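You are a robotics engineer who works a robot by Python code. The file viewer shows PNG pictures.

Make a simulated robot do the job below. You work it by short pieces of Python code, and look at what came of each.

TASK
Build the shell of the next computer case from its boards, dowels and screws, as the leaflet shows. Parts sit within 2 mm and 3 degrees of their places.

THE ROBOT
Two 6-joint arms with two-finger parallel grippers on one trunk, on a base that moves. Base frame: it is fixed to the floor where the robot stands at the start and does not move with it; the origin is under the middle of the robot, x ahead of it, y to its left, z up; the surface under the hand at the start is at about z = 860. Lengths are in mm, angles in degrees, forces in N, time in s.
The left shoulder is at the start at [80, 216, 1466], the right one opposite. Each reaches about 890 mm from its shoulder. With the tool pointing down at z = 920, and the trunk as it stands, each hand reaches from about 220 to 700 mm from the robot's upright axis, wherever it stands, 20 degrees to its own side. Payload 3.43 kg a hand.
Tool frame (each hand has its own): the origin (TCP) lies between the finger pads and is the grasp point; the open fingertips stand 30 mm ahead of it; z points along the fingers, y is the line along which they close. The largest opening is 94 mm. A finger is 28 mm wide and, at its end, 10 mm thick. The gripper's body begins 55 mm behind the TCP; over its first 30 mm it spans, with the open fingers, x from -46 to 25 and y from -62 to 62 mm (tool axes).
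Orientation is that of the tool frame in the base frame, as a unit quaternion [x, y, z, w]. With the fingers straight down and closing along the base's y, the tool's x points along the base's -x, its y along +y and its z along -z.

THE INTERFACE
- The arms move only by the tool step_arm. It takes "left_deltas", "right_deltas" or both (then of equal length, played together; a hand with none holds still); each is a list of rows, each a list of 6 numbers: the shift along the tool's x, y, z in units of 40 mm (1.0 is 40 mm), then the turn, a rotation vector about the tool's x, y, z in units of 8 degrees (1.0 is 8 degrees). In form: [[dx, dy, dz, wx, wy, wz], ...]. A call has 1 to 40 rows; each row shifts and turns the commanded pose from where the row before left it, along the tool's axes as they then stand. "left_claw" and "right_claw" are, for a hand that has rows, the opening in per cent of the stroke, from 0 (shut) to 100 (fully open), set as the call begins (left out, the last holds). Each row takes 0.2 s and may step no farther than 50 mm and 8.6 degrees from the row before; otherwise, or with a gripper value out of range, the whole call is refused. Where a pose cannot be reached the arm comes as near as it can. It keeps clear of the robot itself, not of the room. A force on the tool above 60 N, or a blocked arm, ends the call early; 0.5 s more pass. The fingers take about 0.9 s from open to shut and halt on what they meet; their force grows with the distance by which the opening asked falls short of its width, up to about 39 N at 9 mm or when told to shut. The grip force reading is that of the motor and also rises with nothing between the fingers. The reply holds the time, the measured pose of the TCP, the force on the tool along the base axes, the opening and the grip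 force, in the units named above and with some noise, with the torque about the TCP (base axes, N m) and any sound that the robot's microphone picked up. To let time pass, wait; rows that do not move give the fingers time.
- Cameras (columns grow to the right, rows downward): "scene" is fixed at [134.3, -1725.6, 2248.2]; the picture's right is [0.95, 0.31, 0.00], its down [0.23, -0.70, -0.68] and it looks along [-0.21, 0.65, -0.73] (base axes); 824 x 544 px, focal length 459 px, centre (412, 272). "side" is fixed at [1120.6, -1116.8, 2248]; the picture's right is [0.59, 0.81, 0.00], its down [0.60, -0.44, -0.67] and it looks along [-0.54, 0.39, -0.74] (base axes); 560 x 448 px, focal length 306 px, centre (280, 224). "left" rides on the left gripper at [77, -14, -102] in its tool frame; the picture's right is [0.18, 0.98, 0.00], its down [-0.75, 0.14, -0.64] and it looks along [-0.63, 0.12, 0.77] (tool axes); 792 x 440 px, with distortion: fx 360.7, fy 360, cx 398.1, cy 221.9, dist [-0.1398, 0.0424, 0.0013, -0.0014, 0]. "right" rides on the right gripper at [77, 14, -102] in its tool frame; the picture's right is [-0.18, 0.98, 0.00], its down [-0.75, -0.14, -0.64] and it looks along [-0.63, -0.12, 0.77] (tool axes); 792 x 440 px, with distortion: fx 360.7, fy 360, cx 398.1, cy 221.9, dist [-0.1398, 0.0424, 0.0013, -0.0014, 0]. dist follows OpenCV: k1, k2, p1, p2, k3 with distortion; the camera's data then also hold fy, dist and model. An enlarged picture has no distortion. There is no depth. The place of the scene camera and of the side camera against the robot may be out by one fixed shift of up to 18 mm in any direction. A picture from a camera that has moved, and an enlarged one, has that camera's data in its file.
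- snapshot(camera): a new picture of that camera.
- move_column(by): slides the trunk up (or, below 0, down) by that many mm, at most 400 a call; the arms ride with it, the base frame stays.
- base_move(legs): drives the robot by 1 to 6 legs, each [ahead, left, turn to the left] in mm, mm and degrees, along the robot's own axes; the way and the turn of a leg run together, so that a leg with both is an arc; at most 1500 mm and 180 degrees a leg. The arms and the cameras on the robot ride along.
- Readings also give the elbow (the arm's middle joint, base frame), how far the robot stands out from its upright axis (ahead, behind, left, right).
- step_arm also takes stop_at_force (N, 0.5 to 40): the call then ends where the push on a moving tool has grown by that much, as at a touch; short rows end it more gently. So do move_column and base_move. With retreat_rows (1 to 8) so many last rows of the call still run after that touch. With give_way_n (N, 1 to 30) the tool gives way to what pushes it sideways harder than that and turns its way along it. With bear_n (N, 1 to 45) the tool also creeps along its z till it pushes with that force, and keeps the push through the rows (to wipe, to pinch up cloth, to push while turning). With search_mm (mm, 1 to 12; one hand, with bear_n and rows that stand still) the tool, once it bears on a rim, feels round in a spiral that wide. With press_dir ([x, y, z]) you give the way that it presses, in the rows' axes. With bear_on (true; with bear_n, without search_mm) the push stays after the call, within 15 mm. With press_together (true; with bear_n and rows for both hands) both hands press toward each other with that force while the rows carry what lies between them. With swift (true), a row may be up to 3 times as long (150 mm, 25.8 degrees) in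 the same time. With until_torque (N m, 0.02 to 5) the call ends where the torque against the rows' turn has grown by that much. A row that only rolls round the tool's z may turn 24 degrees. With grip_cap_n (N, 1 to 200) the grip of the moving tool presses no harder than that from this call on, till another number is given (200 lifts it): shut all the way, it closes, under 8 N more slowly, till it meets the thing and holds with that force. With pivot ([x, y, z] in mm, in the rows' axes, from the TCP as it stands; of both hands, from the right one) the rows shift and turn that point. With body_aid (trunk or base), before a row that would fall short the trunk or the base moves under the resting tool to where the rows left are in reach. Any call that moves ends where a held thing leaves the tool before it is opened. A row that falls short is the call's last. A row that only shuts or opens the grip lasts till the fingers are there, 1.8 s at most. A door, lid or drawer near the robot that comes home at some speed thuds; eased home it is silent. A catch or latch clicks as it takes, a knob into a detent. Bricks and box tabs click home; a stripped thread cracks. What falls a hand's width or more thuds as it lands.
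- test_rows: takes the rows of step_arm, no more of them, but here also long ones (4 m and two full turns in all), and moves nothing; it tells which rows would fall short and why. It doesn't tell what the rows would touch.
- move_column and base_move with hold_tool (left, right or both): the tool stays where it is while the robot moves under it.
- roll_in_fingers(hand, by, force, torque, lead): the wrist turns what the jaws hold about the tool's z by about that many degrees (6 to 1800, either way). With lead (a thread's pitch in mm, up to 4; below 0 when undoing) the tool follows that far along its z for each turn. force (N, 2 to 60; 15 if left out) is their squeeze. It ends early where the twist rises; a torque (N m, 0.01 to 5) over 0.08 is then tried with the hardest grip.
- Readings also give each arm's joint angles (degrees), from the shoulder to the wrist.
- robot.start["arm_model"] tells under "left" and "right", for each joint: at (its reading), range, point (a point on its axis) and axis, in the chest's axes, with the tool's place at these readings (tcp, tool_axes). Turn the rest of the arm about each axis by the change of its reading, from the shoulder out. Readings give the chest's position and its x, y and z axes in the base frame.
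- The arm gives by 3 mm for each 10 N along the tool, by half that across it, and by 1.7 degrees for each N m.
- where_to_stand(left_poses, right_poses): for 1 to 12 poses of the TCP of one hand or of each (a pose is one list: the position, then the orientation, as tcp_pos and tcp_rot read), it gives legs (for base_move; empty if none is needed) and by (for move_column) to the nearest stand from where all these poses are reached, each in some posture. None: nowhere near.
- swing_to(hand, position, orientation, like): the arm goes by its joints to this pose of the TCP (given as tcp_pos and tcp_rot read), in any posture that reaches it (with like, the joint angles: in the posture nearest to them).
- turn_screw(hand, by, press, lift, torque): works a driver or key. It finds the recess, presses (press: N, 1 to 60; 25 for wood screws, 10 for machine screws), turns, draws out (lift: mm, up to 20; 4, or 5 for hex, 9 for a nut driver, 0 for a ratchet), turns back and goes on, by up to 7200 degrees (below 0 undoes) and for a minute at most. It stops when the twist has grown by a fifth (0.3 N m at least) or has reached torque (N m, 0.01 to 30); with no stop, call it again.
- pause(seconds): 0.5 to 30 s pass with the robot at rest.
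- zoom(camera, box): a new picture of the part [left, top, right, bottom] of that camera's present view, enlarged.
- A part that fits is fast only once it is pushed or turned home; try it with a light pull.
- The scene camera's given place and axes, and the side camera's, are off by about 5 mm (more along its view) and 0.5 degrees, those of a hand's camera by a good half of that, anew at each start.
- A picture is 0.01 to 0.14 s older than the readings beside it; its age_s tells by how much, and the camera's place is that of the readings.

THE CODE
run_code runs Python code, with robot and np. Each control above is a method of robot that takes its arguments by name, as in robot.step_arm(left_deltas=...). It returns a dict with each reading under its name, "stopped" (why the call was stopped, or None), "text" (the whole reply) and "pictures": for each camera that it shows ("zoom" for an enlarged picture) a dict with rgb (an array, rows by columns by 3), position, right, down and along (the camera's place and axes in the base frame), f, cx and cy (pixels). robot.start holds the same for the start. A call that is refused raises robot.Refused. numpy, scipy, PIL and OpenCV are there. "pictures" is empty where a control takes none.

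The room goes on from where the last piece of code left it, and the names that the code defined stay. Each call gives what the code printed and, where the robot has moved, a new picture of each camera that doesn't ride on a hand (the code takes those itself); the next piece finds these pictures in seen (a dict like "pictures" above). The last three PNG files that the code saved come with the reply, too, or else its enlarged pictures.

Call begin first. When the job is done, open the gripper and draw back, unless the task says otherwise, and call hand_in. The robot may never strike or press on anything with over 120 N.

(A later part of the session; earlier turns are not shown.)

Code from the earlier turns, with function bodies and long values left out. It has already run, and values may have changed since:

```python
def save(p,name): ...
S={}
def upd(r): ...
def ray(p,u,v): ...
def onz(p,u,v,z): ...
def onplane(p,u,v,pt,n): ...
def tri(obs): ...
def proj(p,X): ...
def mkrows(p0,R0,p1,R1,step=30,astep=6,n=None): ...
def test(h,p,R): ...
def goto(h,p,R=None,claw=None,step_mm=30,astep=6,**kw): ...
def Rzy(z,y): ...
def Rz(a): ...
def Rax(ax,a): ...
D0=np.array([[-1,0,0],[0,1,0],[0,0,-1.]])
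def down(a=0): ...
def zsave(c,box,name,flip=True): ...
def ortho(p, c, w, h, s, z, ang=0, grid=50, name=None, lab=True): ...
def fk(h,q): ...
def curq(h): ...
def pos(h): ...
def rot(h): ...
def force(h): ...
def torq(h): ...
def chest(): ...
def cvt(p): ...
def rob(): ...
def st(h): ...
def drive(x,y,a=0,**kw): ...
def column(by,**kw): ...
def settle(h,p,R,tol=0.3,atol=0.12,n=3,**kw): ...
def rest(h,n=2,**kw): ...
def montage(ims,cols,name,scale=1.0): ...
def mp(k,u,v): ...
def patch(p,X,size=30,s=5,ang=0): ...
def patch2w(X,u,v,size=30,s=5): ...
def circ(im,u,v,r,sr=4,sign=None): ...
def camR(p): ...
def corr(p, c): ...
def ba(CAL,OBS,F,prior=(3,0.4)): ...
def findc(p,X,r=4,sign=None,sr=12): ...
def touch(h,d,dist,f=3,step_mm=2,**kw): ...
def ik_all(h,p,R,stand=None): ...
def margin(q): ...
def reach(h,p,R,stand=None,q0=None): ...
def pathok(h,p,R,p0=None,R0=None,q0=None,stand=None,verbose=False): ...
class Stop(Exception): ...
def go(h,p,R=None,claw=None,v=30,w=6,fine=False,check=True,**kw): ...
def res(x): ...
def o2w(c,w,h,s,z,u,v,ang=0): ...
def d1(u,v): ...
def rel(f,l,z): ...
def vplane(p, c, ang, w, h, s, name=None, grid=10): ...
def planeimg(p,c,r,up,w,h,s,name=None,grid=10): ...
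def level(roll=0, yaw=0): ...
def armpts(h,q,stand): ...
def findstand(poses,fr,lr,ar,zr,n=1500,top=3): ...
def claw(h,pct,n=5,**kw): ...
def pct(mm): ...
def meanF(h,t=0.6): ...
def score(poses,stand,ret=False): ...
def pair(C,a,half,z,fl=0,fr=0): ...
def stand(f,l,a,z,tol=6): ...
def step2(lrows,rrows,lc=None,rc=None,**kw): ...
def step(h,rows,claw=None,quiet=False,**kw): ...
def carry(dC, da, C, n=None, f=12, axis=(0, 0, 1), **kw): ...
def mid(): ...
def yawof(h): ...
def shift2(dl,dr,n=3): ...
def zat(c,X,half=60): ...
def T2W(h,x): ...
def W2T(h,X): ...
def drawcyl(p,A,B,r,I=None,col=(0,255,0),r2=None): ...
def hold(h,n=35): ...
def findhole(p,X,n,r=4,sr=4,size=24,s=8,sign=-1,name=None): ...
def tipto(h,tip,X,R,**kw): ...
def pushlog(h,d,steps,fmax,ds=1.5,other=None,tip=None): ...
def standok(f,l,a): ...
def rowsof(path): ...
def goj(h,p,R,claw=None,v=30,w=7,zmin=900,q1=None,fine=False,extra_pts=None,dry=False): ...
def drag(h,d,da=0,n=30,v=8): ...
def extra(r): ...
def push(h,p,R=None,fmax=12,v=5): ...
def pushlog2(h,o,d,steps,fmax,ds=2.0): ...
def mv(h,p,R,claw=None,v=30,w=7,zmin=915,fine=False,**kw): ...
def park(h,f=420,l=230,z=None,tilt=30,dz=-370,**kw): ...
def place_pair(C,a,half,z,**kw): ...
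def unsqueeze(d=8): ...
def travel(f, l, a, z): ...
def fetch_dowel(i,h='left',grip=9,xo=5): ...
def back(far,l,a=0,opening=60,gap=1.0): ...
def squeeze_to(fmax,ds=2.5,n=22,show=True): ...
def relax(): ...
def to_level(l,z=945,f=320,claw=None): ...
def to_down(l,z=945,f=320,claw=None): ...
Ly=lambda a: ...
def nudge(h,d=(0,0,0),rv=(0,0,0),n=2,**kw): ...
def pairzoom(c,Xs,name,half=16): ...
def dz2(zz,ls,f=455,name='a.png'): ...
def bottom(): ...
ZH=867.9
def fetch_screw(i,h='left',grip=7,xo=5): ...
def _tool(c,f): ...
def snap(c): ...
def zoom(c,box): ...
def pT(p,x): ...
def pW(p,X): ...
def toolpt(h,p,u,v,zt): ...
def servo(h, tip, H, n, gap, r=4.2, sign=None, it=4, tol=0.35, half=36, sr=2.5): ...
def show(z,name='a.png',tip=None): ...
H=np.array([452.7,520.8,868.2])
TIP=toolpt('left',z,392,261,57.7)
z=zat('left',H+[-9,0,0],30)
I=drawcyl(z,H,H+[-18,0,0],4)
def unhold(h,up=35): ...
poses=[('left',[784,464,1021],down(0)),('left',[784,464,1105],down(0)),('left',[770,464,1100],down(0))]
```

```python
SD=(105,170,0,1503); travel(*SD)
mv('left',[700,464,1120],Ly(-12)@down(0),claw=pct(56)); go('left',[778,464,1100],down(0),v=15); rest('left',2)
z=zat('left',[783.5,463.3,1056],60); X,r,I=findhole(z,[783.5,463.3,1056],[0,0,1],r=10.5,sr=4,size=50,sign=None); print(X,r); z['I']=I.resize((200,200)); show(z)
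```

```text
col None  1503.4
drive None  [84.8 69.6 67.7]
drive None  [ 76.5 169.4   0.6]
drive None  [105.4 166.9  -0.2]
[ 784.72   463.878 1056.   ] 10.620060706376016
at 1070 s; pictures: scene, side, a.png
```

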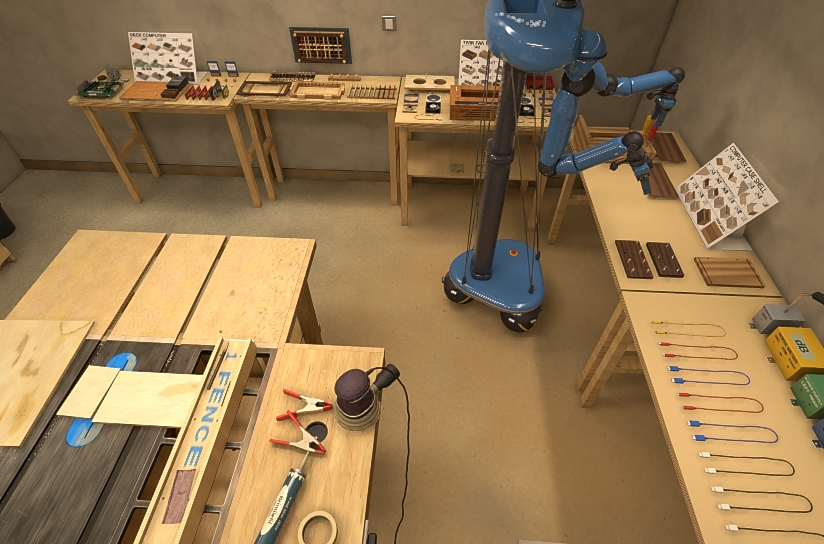

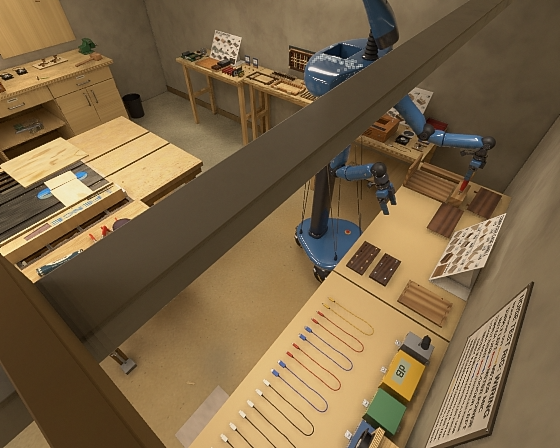

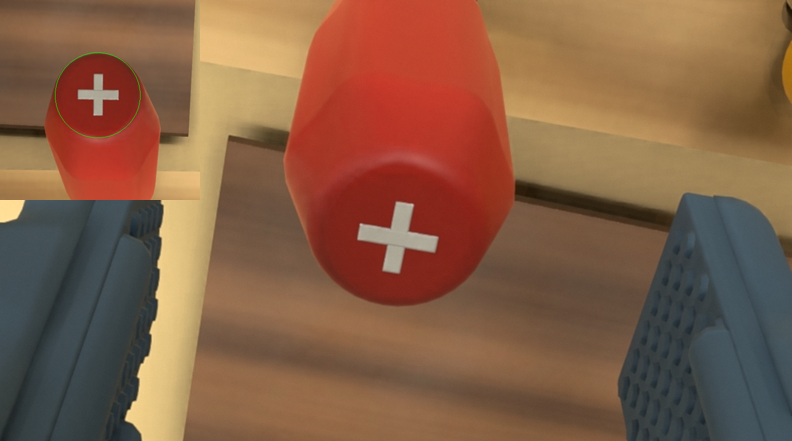

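```python
Rd=Rzy([0,0.013,-1],[-1,0,0])
go('left',[784.3,463.3,1100],Rd,w=7,fine=1.0); rest('left',2)
z=zat('left',[784.3,463.6,1056],60); X,r,I=findhole(z,[784.3,463.6,1056],[0,0,1],r=10.5,sr=4,size=50,sign=None); print(X,r,pW(z,X))
e=pW(z,X); step('left',[[e[0]/40,e[1]/40,0,0,0,0]]+[[0,0,7.9/40,0,0,0]]*10,stop_at_force=4); print(st('left'))
claw('left',0,7); print(st('left')); DRV_GRIP=(pos('left').copy(),rot('left').copy())
step('left',[[0,0,-4/40,0,0,0]]*21,stop_at_force=10); print(st('left'))
z=zat('left',T2W('left',[0,0,120]),60); save(z,'a.png'); save(snap('left'),'b.png')
```

```text
[ 781.505  468.109 1056.   ] 10.099959903744299 [-1.584  3.324 46.188]
left p=[ 781.2  466.4 1023.4] z=[-0.005  0.014 -1.   ] y=[-1.     0.002  0.005] F=[-0.3  0.4 -0.7] T=[-0.01  0.   -0.03] w=56.4 g=0.0 J=[  8.  46.  43.  -1. -88.  82.]
left p=[ 782.5  466.  1022.3] z=[ 0.002  0.011 -1.   ] y=[-1.     0.002 -0.002] F=[ 2.   0.1 -0.2] T=[ 0.01 -0.25  0.01] w=27.0 g=39.6 J=[  8.  45.  43.  -1. -88.  82.]
left p=[ 781.7  466.2 1107.8] z=[-0.004  0.012 -1.   ] y=[-1.     0.003  0.004] F=[-0.1 -0.4 -0.1] T=[-0.01  0.02 -0.03] w=27.0 g=38.6 J=[   8.   45.   58.   -1. -104.   82.]
at 1088 s; pictures: scene, side, a.png, b.png
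```

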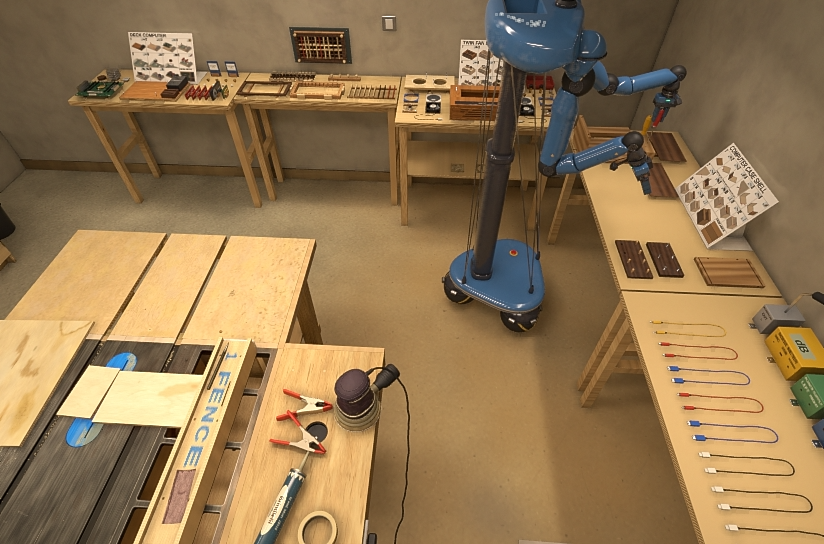

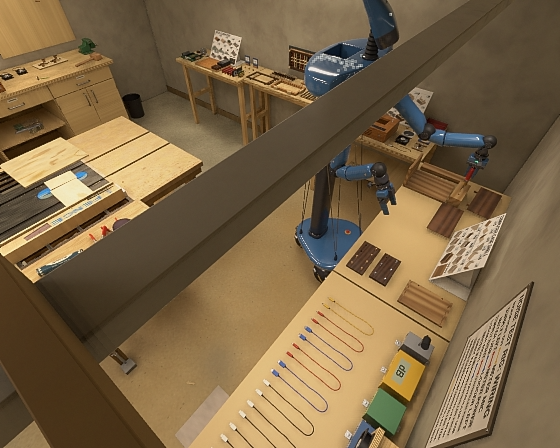

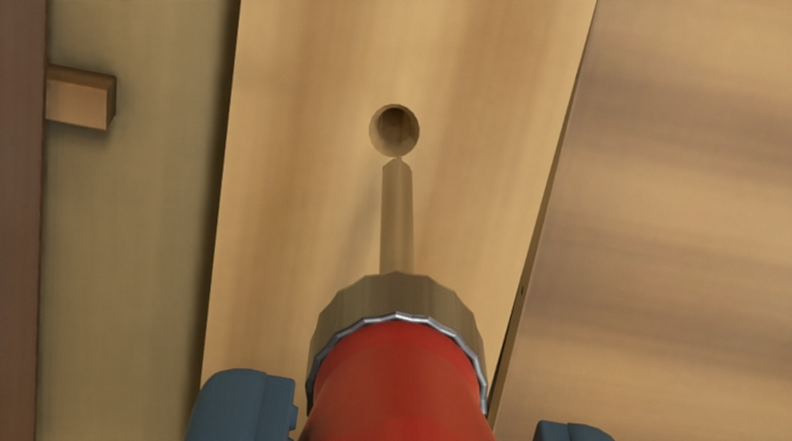

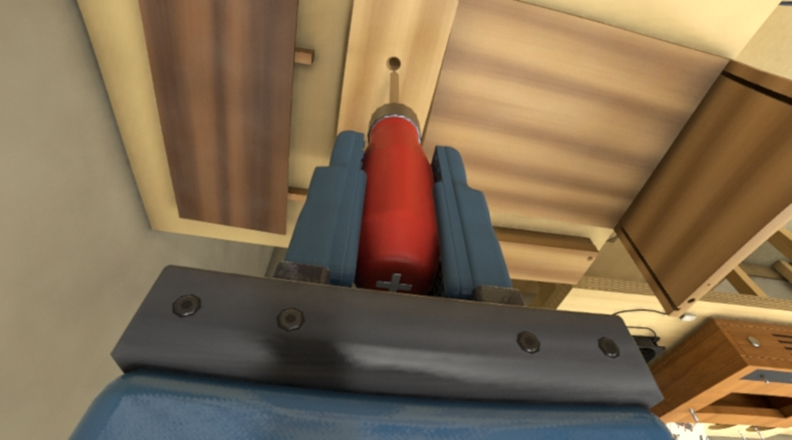

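```python
Zl=z
go('left',[740,380,1108],down(90),v=15); go('left',[700,300,1100],down(90),v=15)
mv('right',[600,130,1000],Rz(60)@Ly(-45)@D0,claw=100); rest('right',3)
save(snap('right'),'a.png'); print(st('right'),st('left'))
```

```text
right p=[ 600.9  129.7 1000.4] z=[ 0.353  0.611 -0.709] y=[-0.867  0.499 -0.001] F=[ 0.1  0.6 -0.7] T=[-0.02  0.01 -0.02] w=94.3 g=0.1 J=[ -9.  -2. 100.  36. -70. -56.] left p=[ 700.3  301.5 1099.1] z=[ 0.003 -0.    -1.   ] y=[-1.     0.003 -0.003] F=[ 1.   0.  -1.2] T=[0.   0.01 0.  ] w=27.0 g=38.8 J=[  -9.   30.   84.    0. -114.   99.]
at 1095 s; pictures: scene, side, a.png
```

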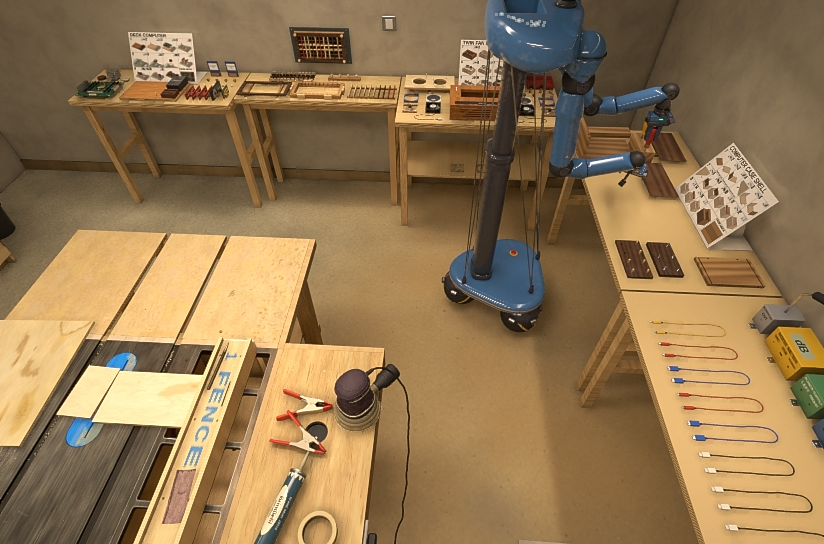

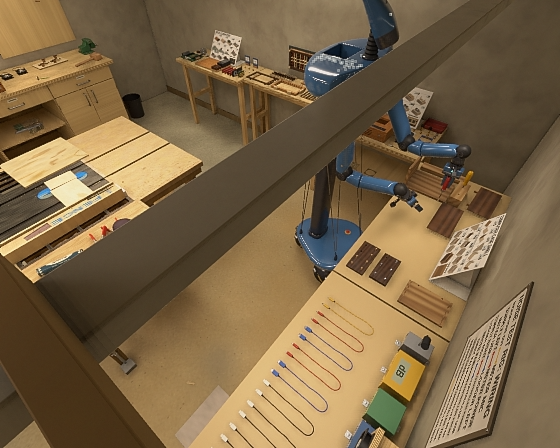

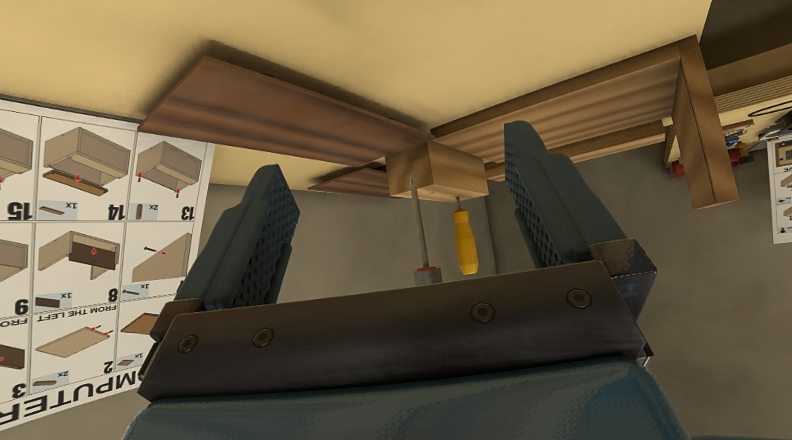

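```python
go('left',[710,310,1085],down(90),v=10)
ims=[];DV=[]
for a in(90,0,-90,-135+0):
    go('left',[710,310,1085],down(a),w=8); rest('left',3)
    z=zoom('right',[330,150,520,290]); DV.append((z,pos('left'),rot('left')))
    c=T2W('left',[0,0,120]); d=c-z['position']; ang=np.degrees(np.arctan2(d[1],d[0]))
    ims.append(vplane(z,c,ang,36,110,8,grid=5))
montage(ims,4,'a.png'); print(ang)
```

```text
56.76076142509943
at 1107 s; pictures: scene, side, a.png
```

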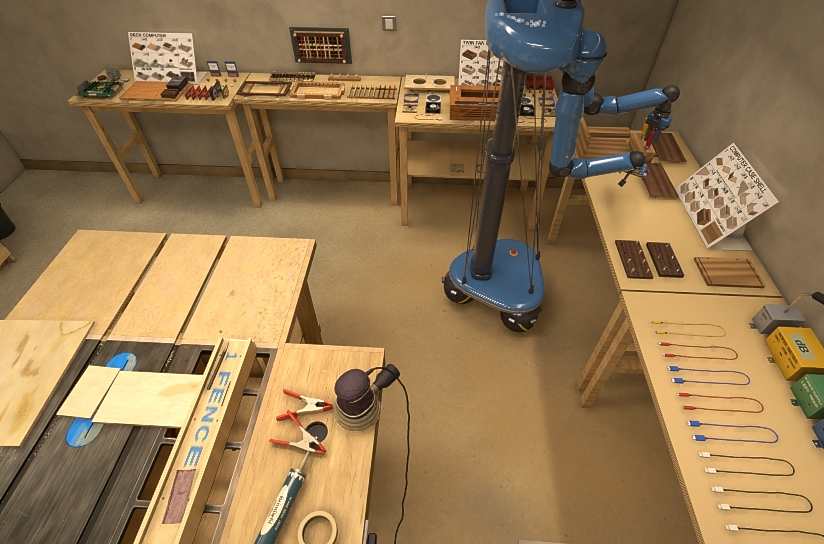

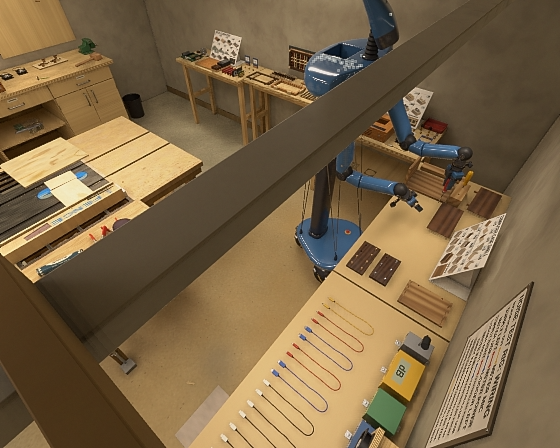

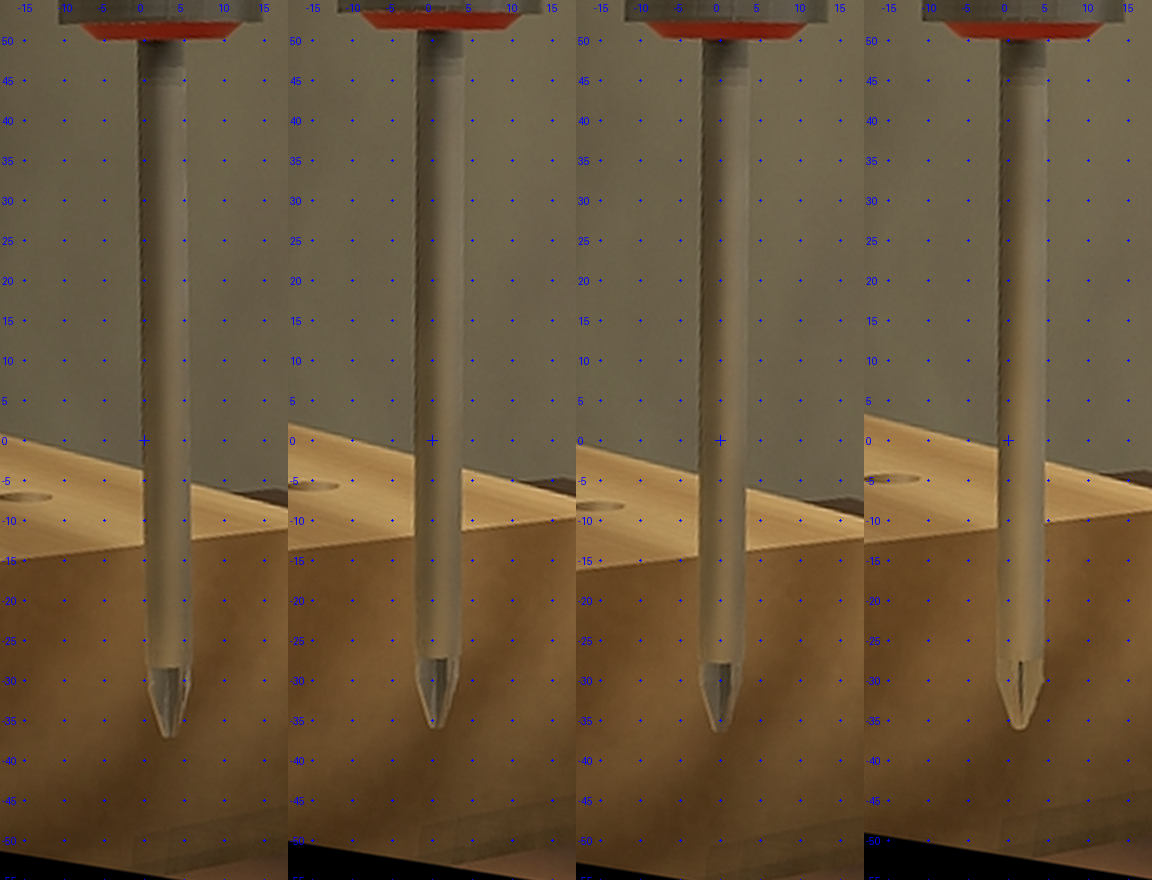

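```python
DT=toolpt('left',Zl,398.5,157,156.3); print(DT)
DRVPTS=np.array([[0,0,160.]])
park('right',l=290)
go('left',[710,310,1085],down(0),w=8)
go('left',[480,250,1120],Ly(-30)@down(0),w=6); print(st('left'),T2W('left',DT))
# hold it in front of the robot while driving
go('left',rel(330,230,1130),Ly(-30)@down(0)) if False else None
drive(20,120,0); print(st('left'))
poses=[('left',[250,520.8,868],level(-110)),('left',[300,520.8,868],level(-110)),('left',[250,520.8,900],level(-110)),('right',[620,520,906],down(180)),('right',[620,520,940],down(180))]
sS=findstand(poses,(50,240),(-100,200),(40,90),(1330,1480),n=300,top=2)
```

```text
[  1.811  -0.018 156.3  ]
left p=[ 479.1  250.8 1120.5] z=[ 0.502 -0.004 -0.865] y=[ 0.002  1.    -0.003] F=[-0.4  0.8  0.3] T=[0.   0.   0.01] w=27.2 g=38.8 J=[ -35.  -13.  139.  -17. -100.   28.] [556.033 250.164 984.436]
drive None  [ 24.3 120.7   0.2]
left p=[ 394.   203.2 1121.2] z=[ 0.504 -0.001 -0.863] y=[-0.003  1.    -0.003] F=[ 0.8 -0.2 -0.8] T=[ 0.   -0.03 -0.02] w=27.2 g=39.1 J=[ -35.  -13.  139.  -17. -100.   28.]
23.4 [ 198.   16.   61. 1433.] [[29, 9, 46, 90, -90, -15], [21, 10, 45, 95, -83, -16], [29, 4, 59, 90, -90, -7], [-9, 40, 44, 0, -84, -110], [-9, 39, 53, 0, -92, -110]]
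22.3 [ 175.    6.   63. 1418.] [[23, 10, 49, 92, -86, -12], [15, 11, 46, 97, -80, -13], [23, 5, 61, 92, -86, -4], [-5, 42, 43, 0, -85, -112], [-5, 41, 51, 0, -92, -112]]
at 1117 s; pictures: scene, side
```

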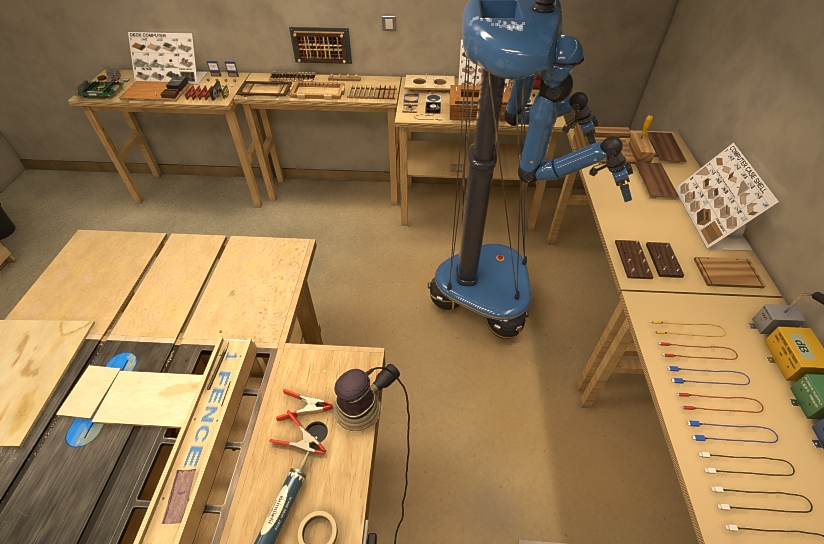

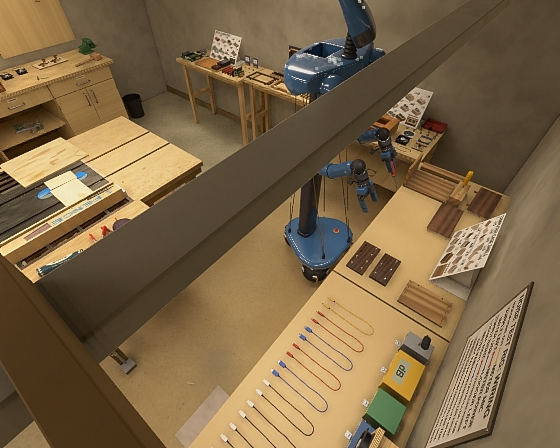

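```python
SS=(190,15,62,1428); stand(*SS); print(T2W('left',DT))
go('left',[200,450,1020],Rz(50)@Ly(-50)@D0,w=6); go('left',[210,500,930],level(-30),w=6); print(T2W('left',DT))
mv('right',[640,400,965],Rz(110)@Ly(-15)@D0,claw=pct(80),w=8); go('right',[620,520,940],down(170),w=8); go('right',[620,520,913],down(180),v=10,w=4); touch('right',[0,0,-1],14,3,1); hold('right',45)
HD=np.array([435.2,520.4,ZH]); RL=level(-90)
tipto('left',DT,HD+[-14,0,0],RL,w=7,fine=1.2); rest('left',2)
z,ok=servo('left',DT,HD,[-1,0,0],12,r=4,it=1,tol=9,sr=3,half=30); show(z,'a.png',DT); print(st('left'))
```

```text
drive None  [188.6  11.6  61.3]
col None  1429.7
[331.654 448.956 910.939]
  >> left hand out of reach, approached as far as the arm can: row 3 (row 3: the arm would meet the robot's body; short by 9.0 mm and 6.0 degrees)
Traceback (most recent call last):
  File "code117", line 3, in <module>
    go('left',[200,450,1020],Rz(50)@Ly(-50)@D0,w=6); go('left',[210,500,930],level(-30),w=6); print(T2W('left',DT))
                                                     ~~^^^^^^^^^^^^^^^^^^^^^^^^^^^^^^^^^^^^^
  File "code24", line 27, in go
    if 'out of reach' in r['text']: raise Stop('out of reach')
                                    ^^^^^^^^^^^^^^^^^^^^^^^^^^
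Stop: out of reach
at 1125 s; pictures: scene, side
```

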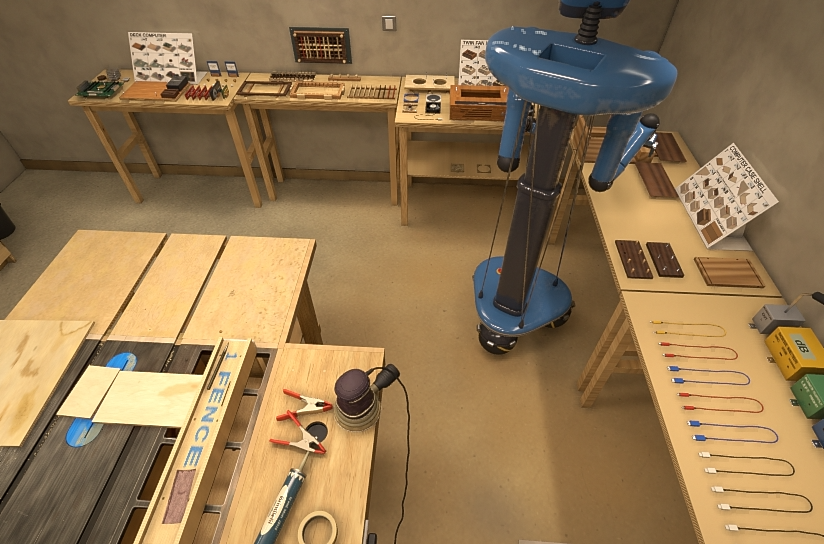

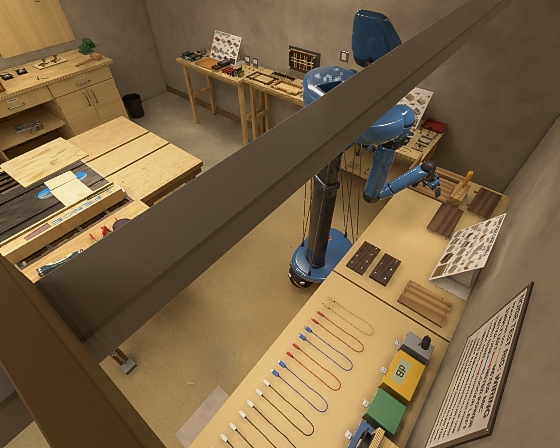

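```python
print(st('left'),T2W('left',DT)); print(st('right'))
HD=np.array([435.2,520.4,ZH]); RL=level(-90)
print(test('left',np.array([210,500,930.]),level(-30))); print(test('left',HD+[-14,0,0]-RL@DT,RL))
```

```text
left p=[ 201.3  460.6 1004.9] z=[ 0.644  0.506 -0.574] y=[-0.681  0.721 -0.128] F=[ 0.1  0.2 -1.2] T=[ 0.01 -0.    0.01] w=27.2 g=39.2 J=[ 18. -30. 131.  38. -60. -38.] [301.297 538.827 913.704]
right p=[ 643.1  239.7 1060.4] z=[ 0.238  0.433 -0.869] y=[-0.874  0.486  0.003] F=[-0.  -0.1  0.5] T=[0. 0. 0.] w=94.3 g=0.1 J=[  18.  -10.  139.    9. -101.  -14.]
left hand would fall short: row 1, 2, 3, 4, 5, 6, 7 (row 1: the arm would meet the robot's body; short by 12.0 mm and 7.0 degrees; another posture of the arm reaches the last pose; with body_aid the robot looks for a place from which the rows are in reach)
left hand would fall short: row 1, 2, 3, 4, 5, 6, 7, 8, 9, 10, 11 (row 1: the arm would meet the robot's body; short by 13.0 mm and 7.0 degrees; another posture of the arm reaches the last pose; with body_aid the robot looks for a place from which the rows are in reach)
at 1125 s; pictures: scene, side
```

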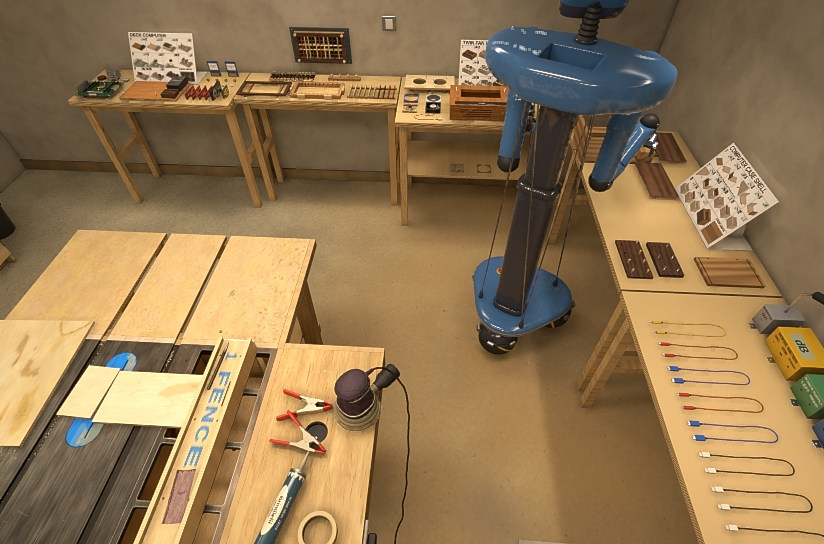

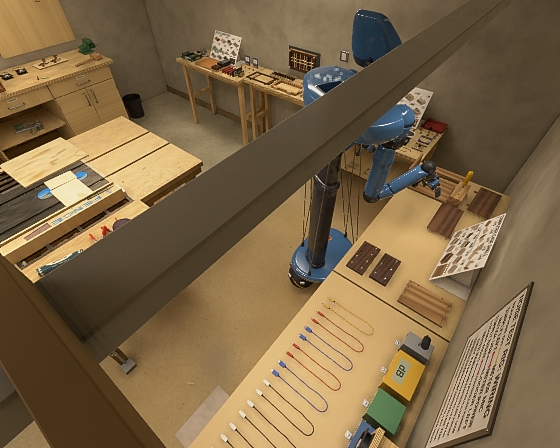

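```python
def testpath(h,wps):
    rows=[];p,R=pos(h),rot(h)
    for p1,R1 in wps:
        rows+=mkrows(p,R,np.array(p1,float),R1,step=45,astep=8); p,R=np.array(p1,float),R1
    return robot.test_rows(**{h+'_deltas':rows})['text']
wps=[([230,550,990],Rz(35)@Ly(-55)@D0),([230,540,920],level(-30)),(HD+[-14,0,0]-RL@DT,RL)]
print(testpath('left',wps))
```

```text
every row is in reach
at 1125 s; pictures: scene, side
```

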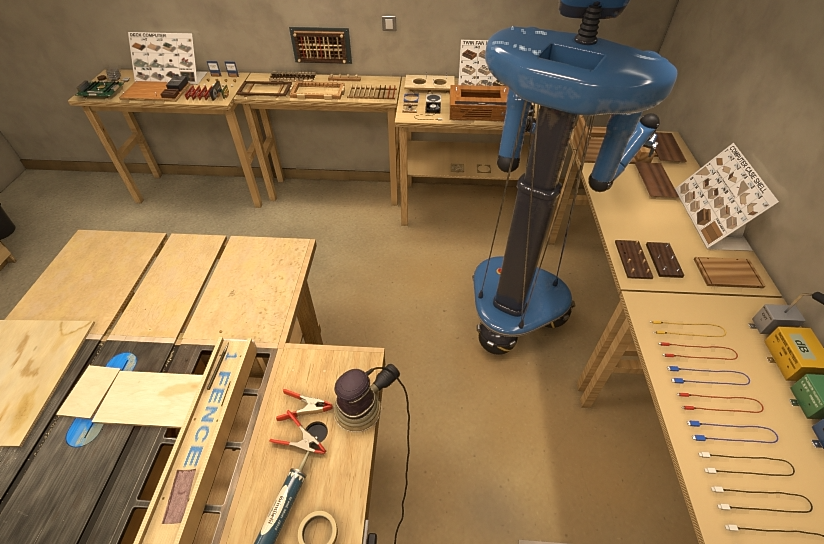

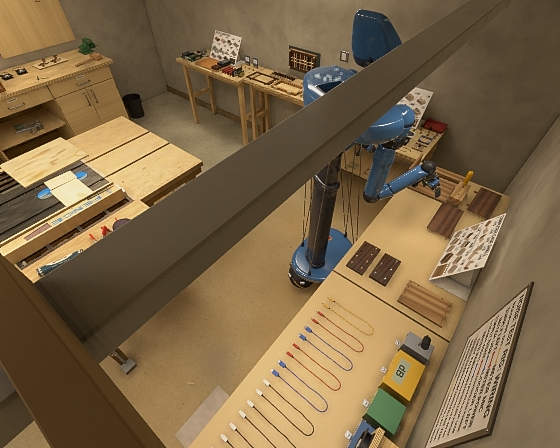

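```python
for p,R in wps[:2]: go('left',p,R,w=6)
print(T2W('left',DT))
mv('right',[640,400,965],Rz(110)@Ly(-15)@D0,claw=pct(80),w=8); go('right',[620,520,940],down(170),w=8); go('right',[620,520,913],down(180),v=10,w=4); touch('right',[0,0,-1],14,3,1); hold('right',45)
tipto('left',DT,HD+[-14,0,0],RL,w=7,fine=1.2); rest('left',2)
z,ok=servo('left',DT,HD,[-1,0,0],12,r=4,it=1,tol=9,sr=3,half=30); show(z,'a.png',DT); print(st('left'))
```

```text
[386.816 538.679 919.523]
  >> stopped in row 11 (right hand): touch
right p=[620.  521.3 905.1] z=[ 0.  0. -1.] y=[-0.002 -1.     0.   ] F=[ -1.1 -10.6  46.5] T=[-0.45  0.28 -0.03] w=80.3 g=1.1 J=[  -8.   43.   38.    0.  -81. -111.]
   servo [ 0.75 -1.31 -3.  ] 4.23
left p=[265.7 520.3 867.2] z=[ 1.     0.    -0.008] y=[-0.008  0.003 -1.   ] F=[-0.2  0.1 -0.6] T=[0.   0.04 0.  ] w=27.3 g=38.7 J=[ 24.  10.  46.  92. -86. -34.]
at 1145 s; pictures: scene, side, a.png
```

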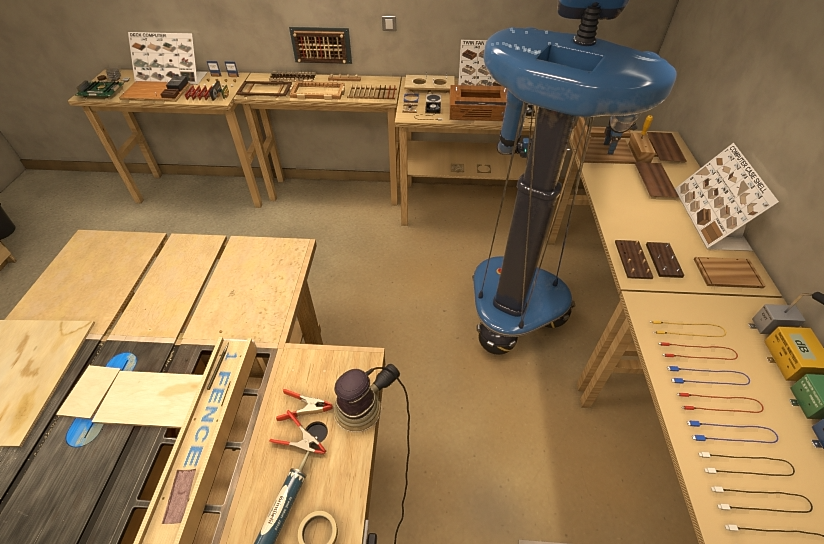

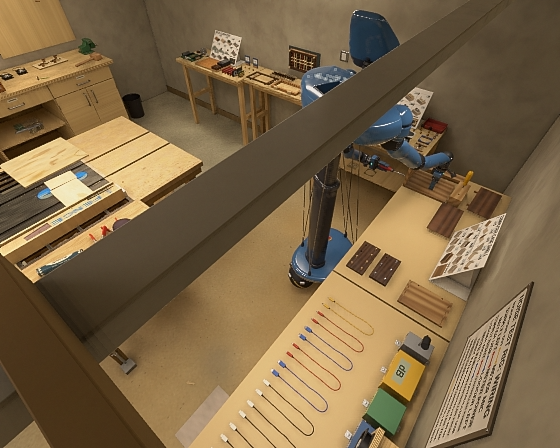

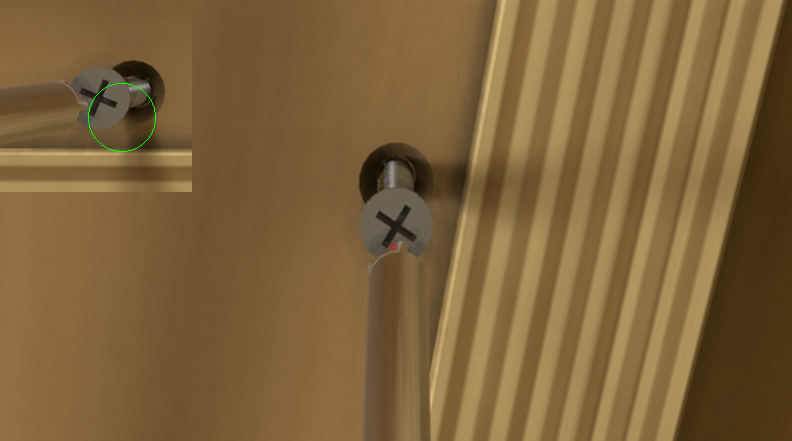

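```python
X=onplane(z,396,226,HD,[1,0,0]); DT=toolpt('left',z,400,243,156.3); e=X+[-5.5,0,0]-pT(z,DT); print(X,DT,e)
nudge('left',e,n=3); z=zat('left',HD,30); show(z,'a.png',DT)
def turn(h,by,press=25,lift=0,**kw):
    t0=S['t']; r=upd(robot.turn_screw(hand=h,by=by,press=press,lift=lift,**kw)); print('turn',round(S['t']-t0),'s:',extra(r)); print(st(h)); return r
p0=T2W('left',DT); r=turn('left',720); print(p0,T2W('left',DT)); print(st('right'))
z=zat('left',HD,30); show(z,'b.png',DT)
```

```text
[435.2   520.111 867.69 ] [  2.249   0.546 156.3  ] [7.254 2.086 0.037]
turn 48 s: turned: 718.0
left p=[286.  518.9 867.7] z=[1.    0.012 0.012] y=[-0.012  1.    -0.016] F=[-7.9  1.   0. ] T=[ 0.02 -0.05  0.15] w=27.3 g=38.5 J=[  21.   10.   44.   96.  -83. -125.]
[428.702 523.183 866.65 ] [442.26  521.325 867.322]
right p=[620.1 522.4 905.3] z=[ 0.004 -0.001 -1.   ] y=[ 0.002 -1.     0.001] F=[ 2.9 -9.3 45.4] T=[-0.6   0.29  0.19] w=80.3 g=1.0 J=[  -8.   44.   37.   -0.  -81. -111.]
at 1194 s; pictures: scene, side, a.png, b.png
```

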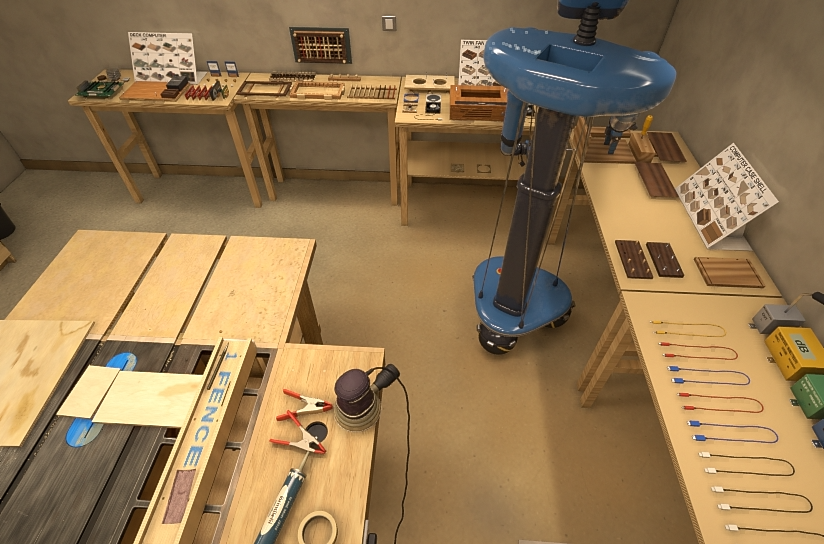

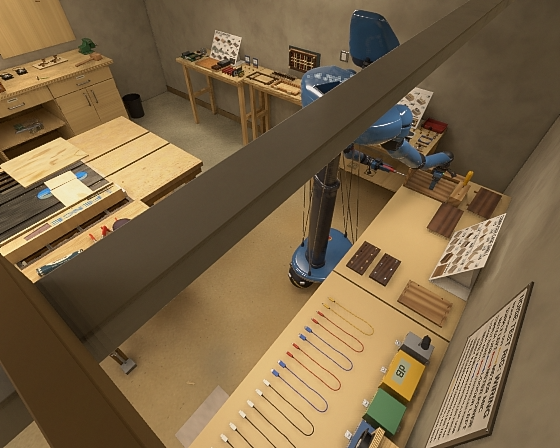

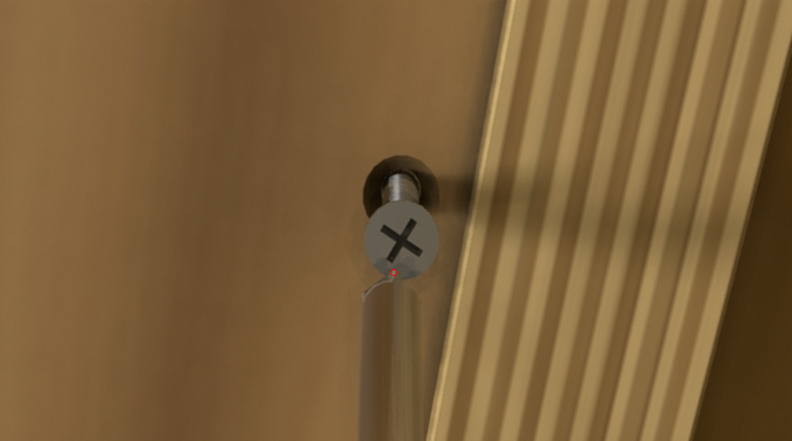

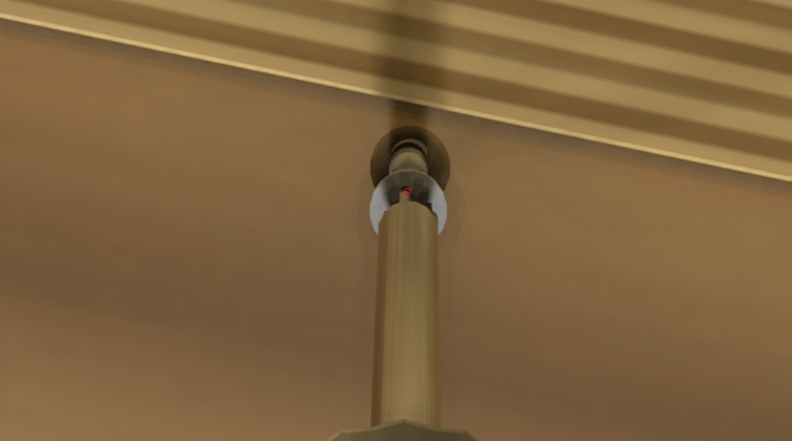

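```python
for i in range(2):
    r=turn('left',3600); print(T2W('left',DT),r['stopped'],pos('right'),force('right'))
    if r['stopped']: break
z=zat('left',HD+[10,0,0],30); show(z,'b.png',DT)
```

```text
turn 50 s: turned: 1030.0
left p=[292.1 519.2 868.9] z=[1.    0.017 0.008] y=[-0.013  0.955 -0.298] F=[-6.6 -0.7 -1.2] T=[0.03 0.02 0.11] w=27.3 g=38.7 J=[  20.   10.   44.   96.  -82. -108.]
[448.353 521.641 867.879] None [621.054 523.263 904.7  ] [ 3.55  -7.824 45.3  ]
turn 47 s: turned: 969.0
left p=[297.5 520.  868.2] z=[1.    0.013 0.001] y=[-0.01   0.835 -0.55 ] F=[-6.2  0.5 -1. ] T=[0.02 0.11 0.1 ] w=27.3 g=39.0 J=[ 19.  10.  45.  96. -81. -92.]
[453.763 521.219 866.249] None [621.028 523.166 903.9  ] [ 6.94 -6.06 45.5 ]
at 1291 s; pictures: scene, side, b.png
```

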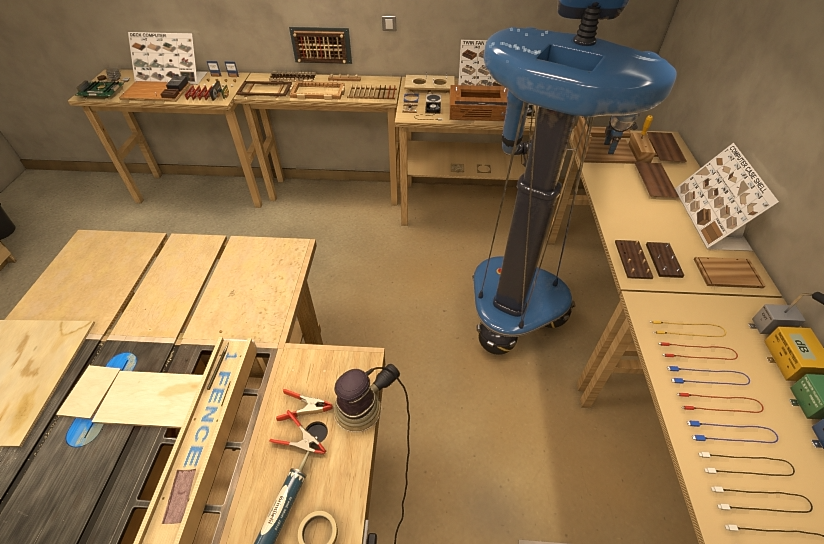

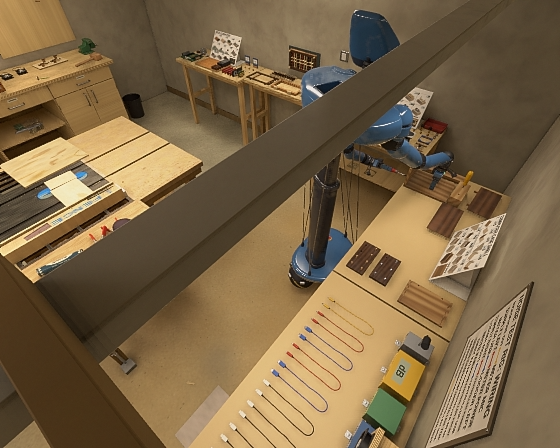

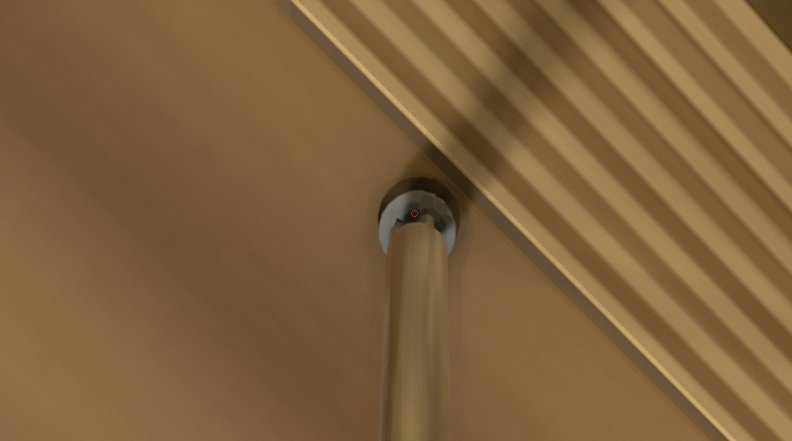

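```python
r=turn('left',1200); print(T2W('left',DT),r['stopped'],pos('right'),force('right'))
z=zat('left',HD+[16,0,0],24); show(z,'b.png',DT)
```

```text
turn 44 s: turned: 859.0 | stopped: the twist has grown
left p=[301.2 521.2 868.5] z=[ 1.     0.019 -0.003] y=[-0.01   0.406 -0.914] F=[-6.5 -0.1 -0.9] T=[-0.   -0.01  0.08] w=27.1 g=38.7 J=[ 18.  10.  46.  96. -80. -59.]
[457.531 522.362 866.679] the twist has grown [621.45  523.569 903.9  ] [ 7.683 -3.361 43.5  ]
at 1335 s; pictures: scene, side, b.png
```

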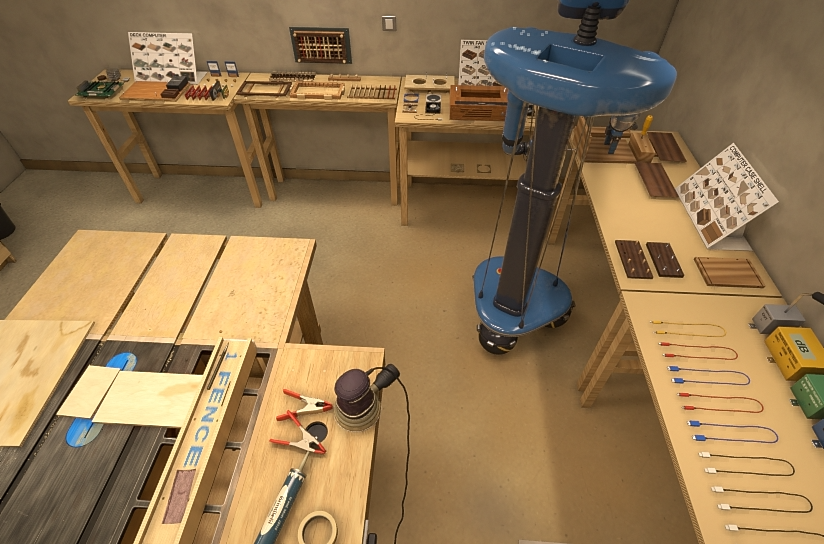

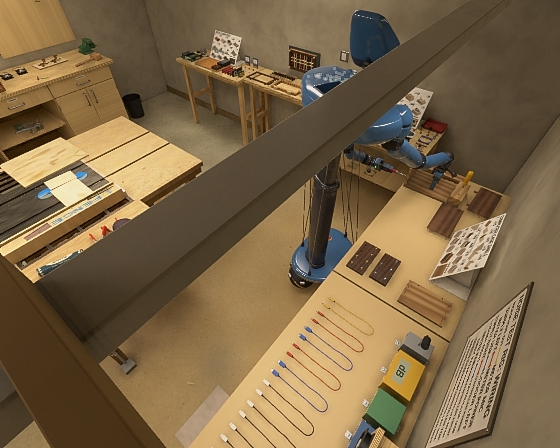

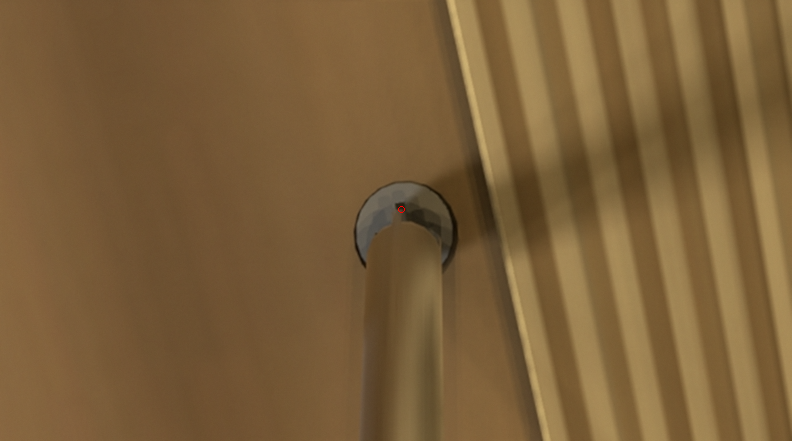

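```python
step('left',[[0,0,-5/40,0,0,0]]*6); go('left',pos('left')+[0,0,12],level(-30)); rest('left',2)
z=zat('left',[453,521,868],22); save(z,'a.png')
unhold('right'); go('right',[620,400,965],Rz(110)@Ly(-15)@D0,w=8); park('right',l=290)
def driver_to_carry():
    go('left',[230,540,920],level(-30)); go('left',[230,550,990],Rz(35)@Ly(-55)@D0); go('left',rel(400,120,1050),Rz(rob()[2])@Ly(-35)@D0)
driver_to_carry(); print(T2W('left',DT))
def put_driver():
    column(min(1503-S['chest position'][2],S['trunk travel left (down, up)'][1]-1))
    p=rob()
    if abs(p[2])>10: drive(20,p[1],p[2]); drive(20,100,0)
    stand(*SD); print(T2W('left',DT))
    go('left',[700,300,1095],down(30),w=6); go('left',[740,380,1108],down(90),w=7)
    Hb=np.array([784.8,466.3,931]); tipto('left',DT,Hb+[0,0,18],down(90),v=15); rest('left',2)
    z,ok=servo('left',DT,Hb,[0,0,1],12,r=5,it=3,tol=0.7,sr=4,half=30); show(z,'b.png',DT); return ok
ok=put_driver()
```

```text
[319.819 503.531 921.501]
col None  1501.9
drive None  [18.8 11.3 61.6]
drive None  [ 23.3 103.3  -1.7]
drive None  [ 99.1 170.6  -0.1]
[593.646 290.945 993.039]
   servo [-1.98  1.94 -7.13] 5.44
   servo [-1.27 -0.28 -1.77] 4.88
   servo [ 0.9   1.3  -2.55] 5.45
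at 1371 s; pictures: scene, side, a.png, b.png
```

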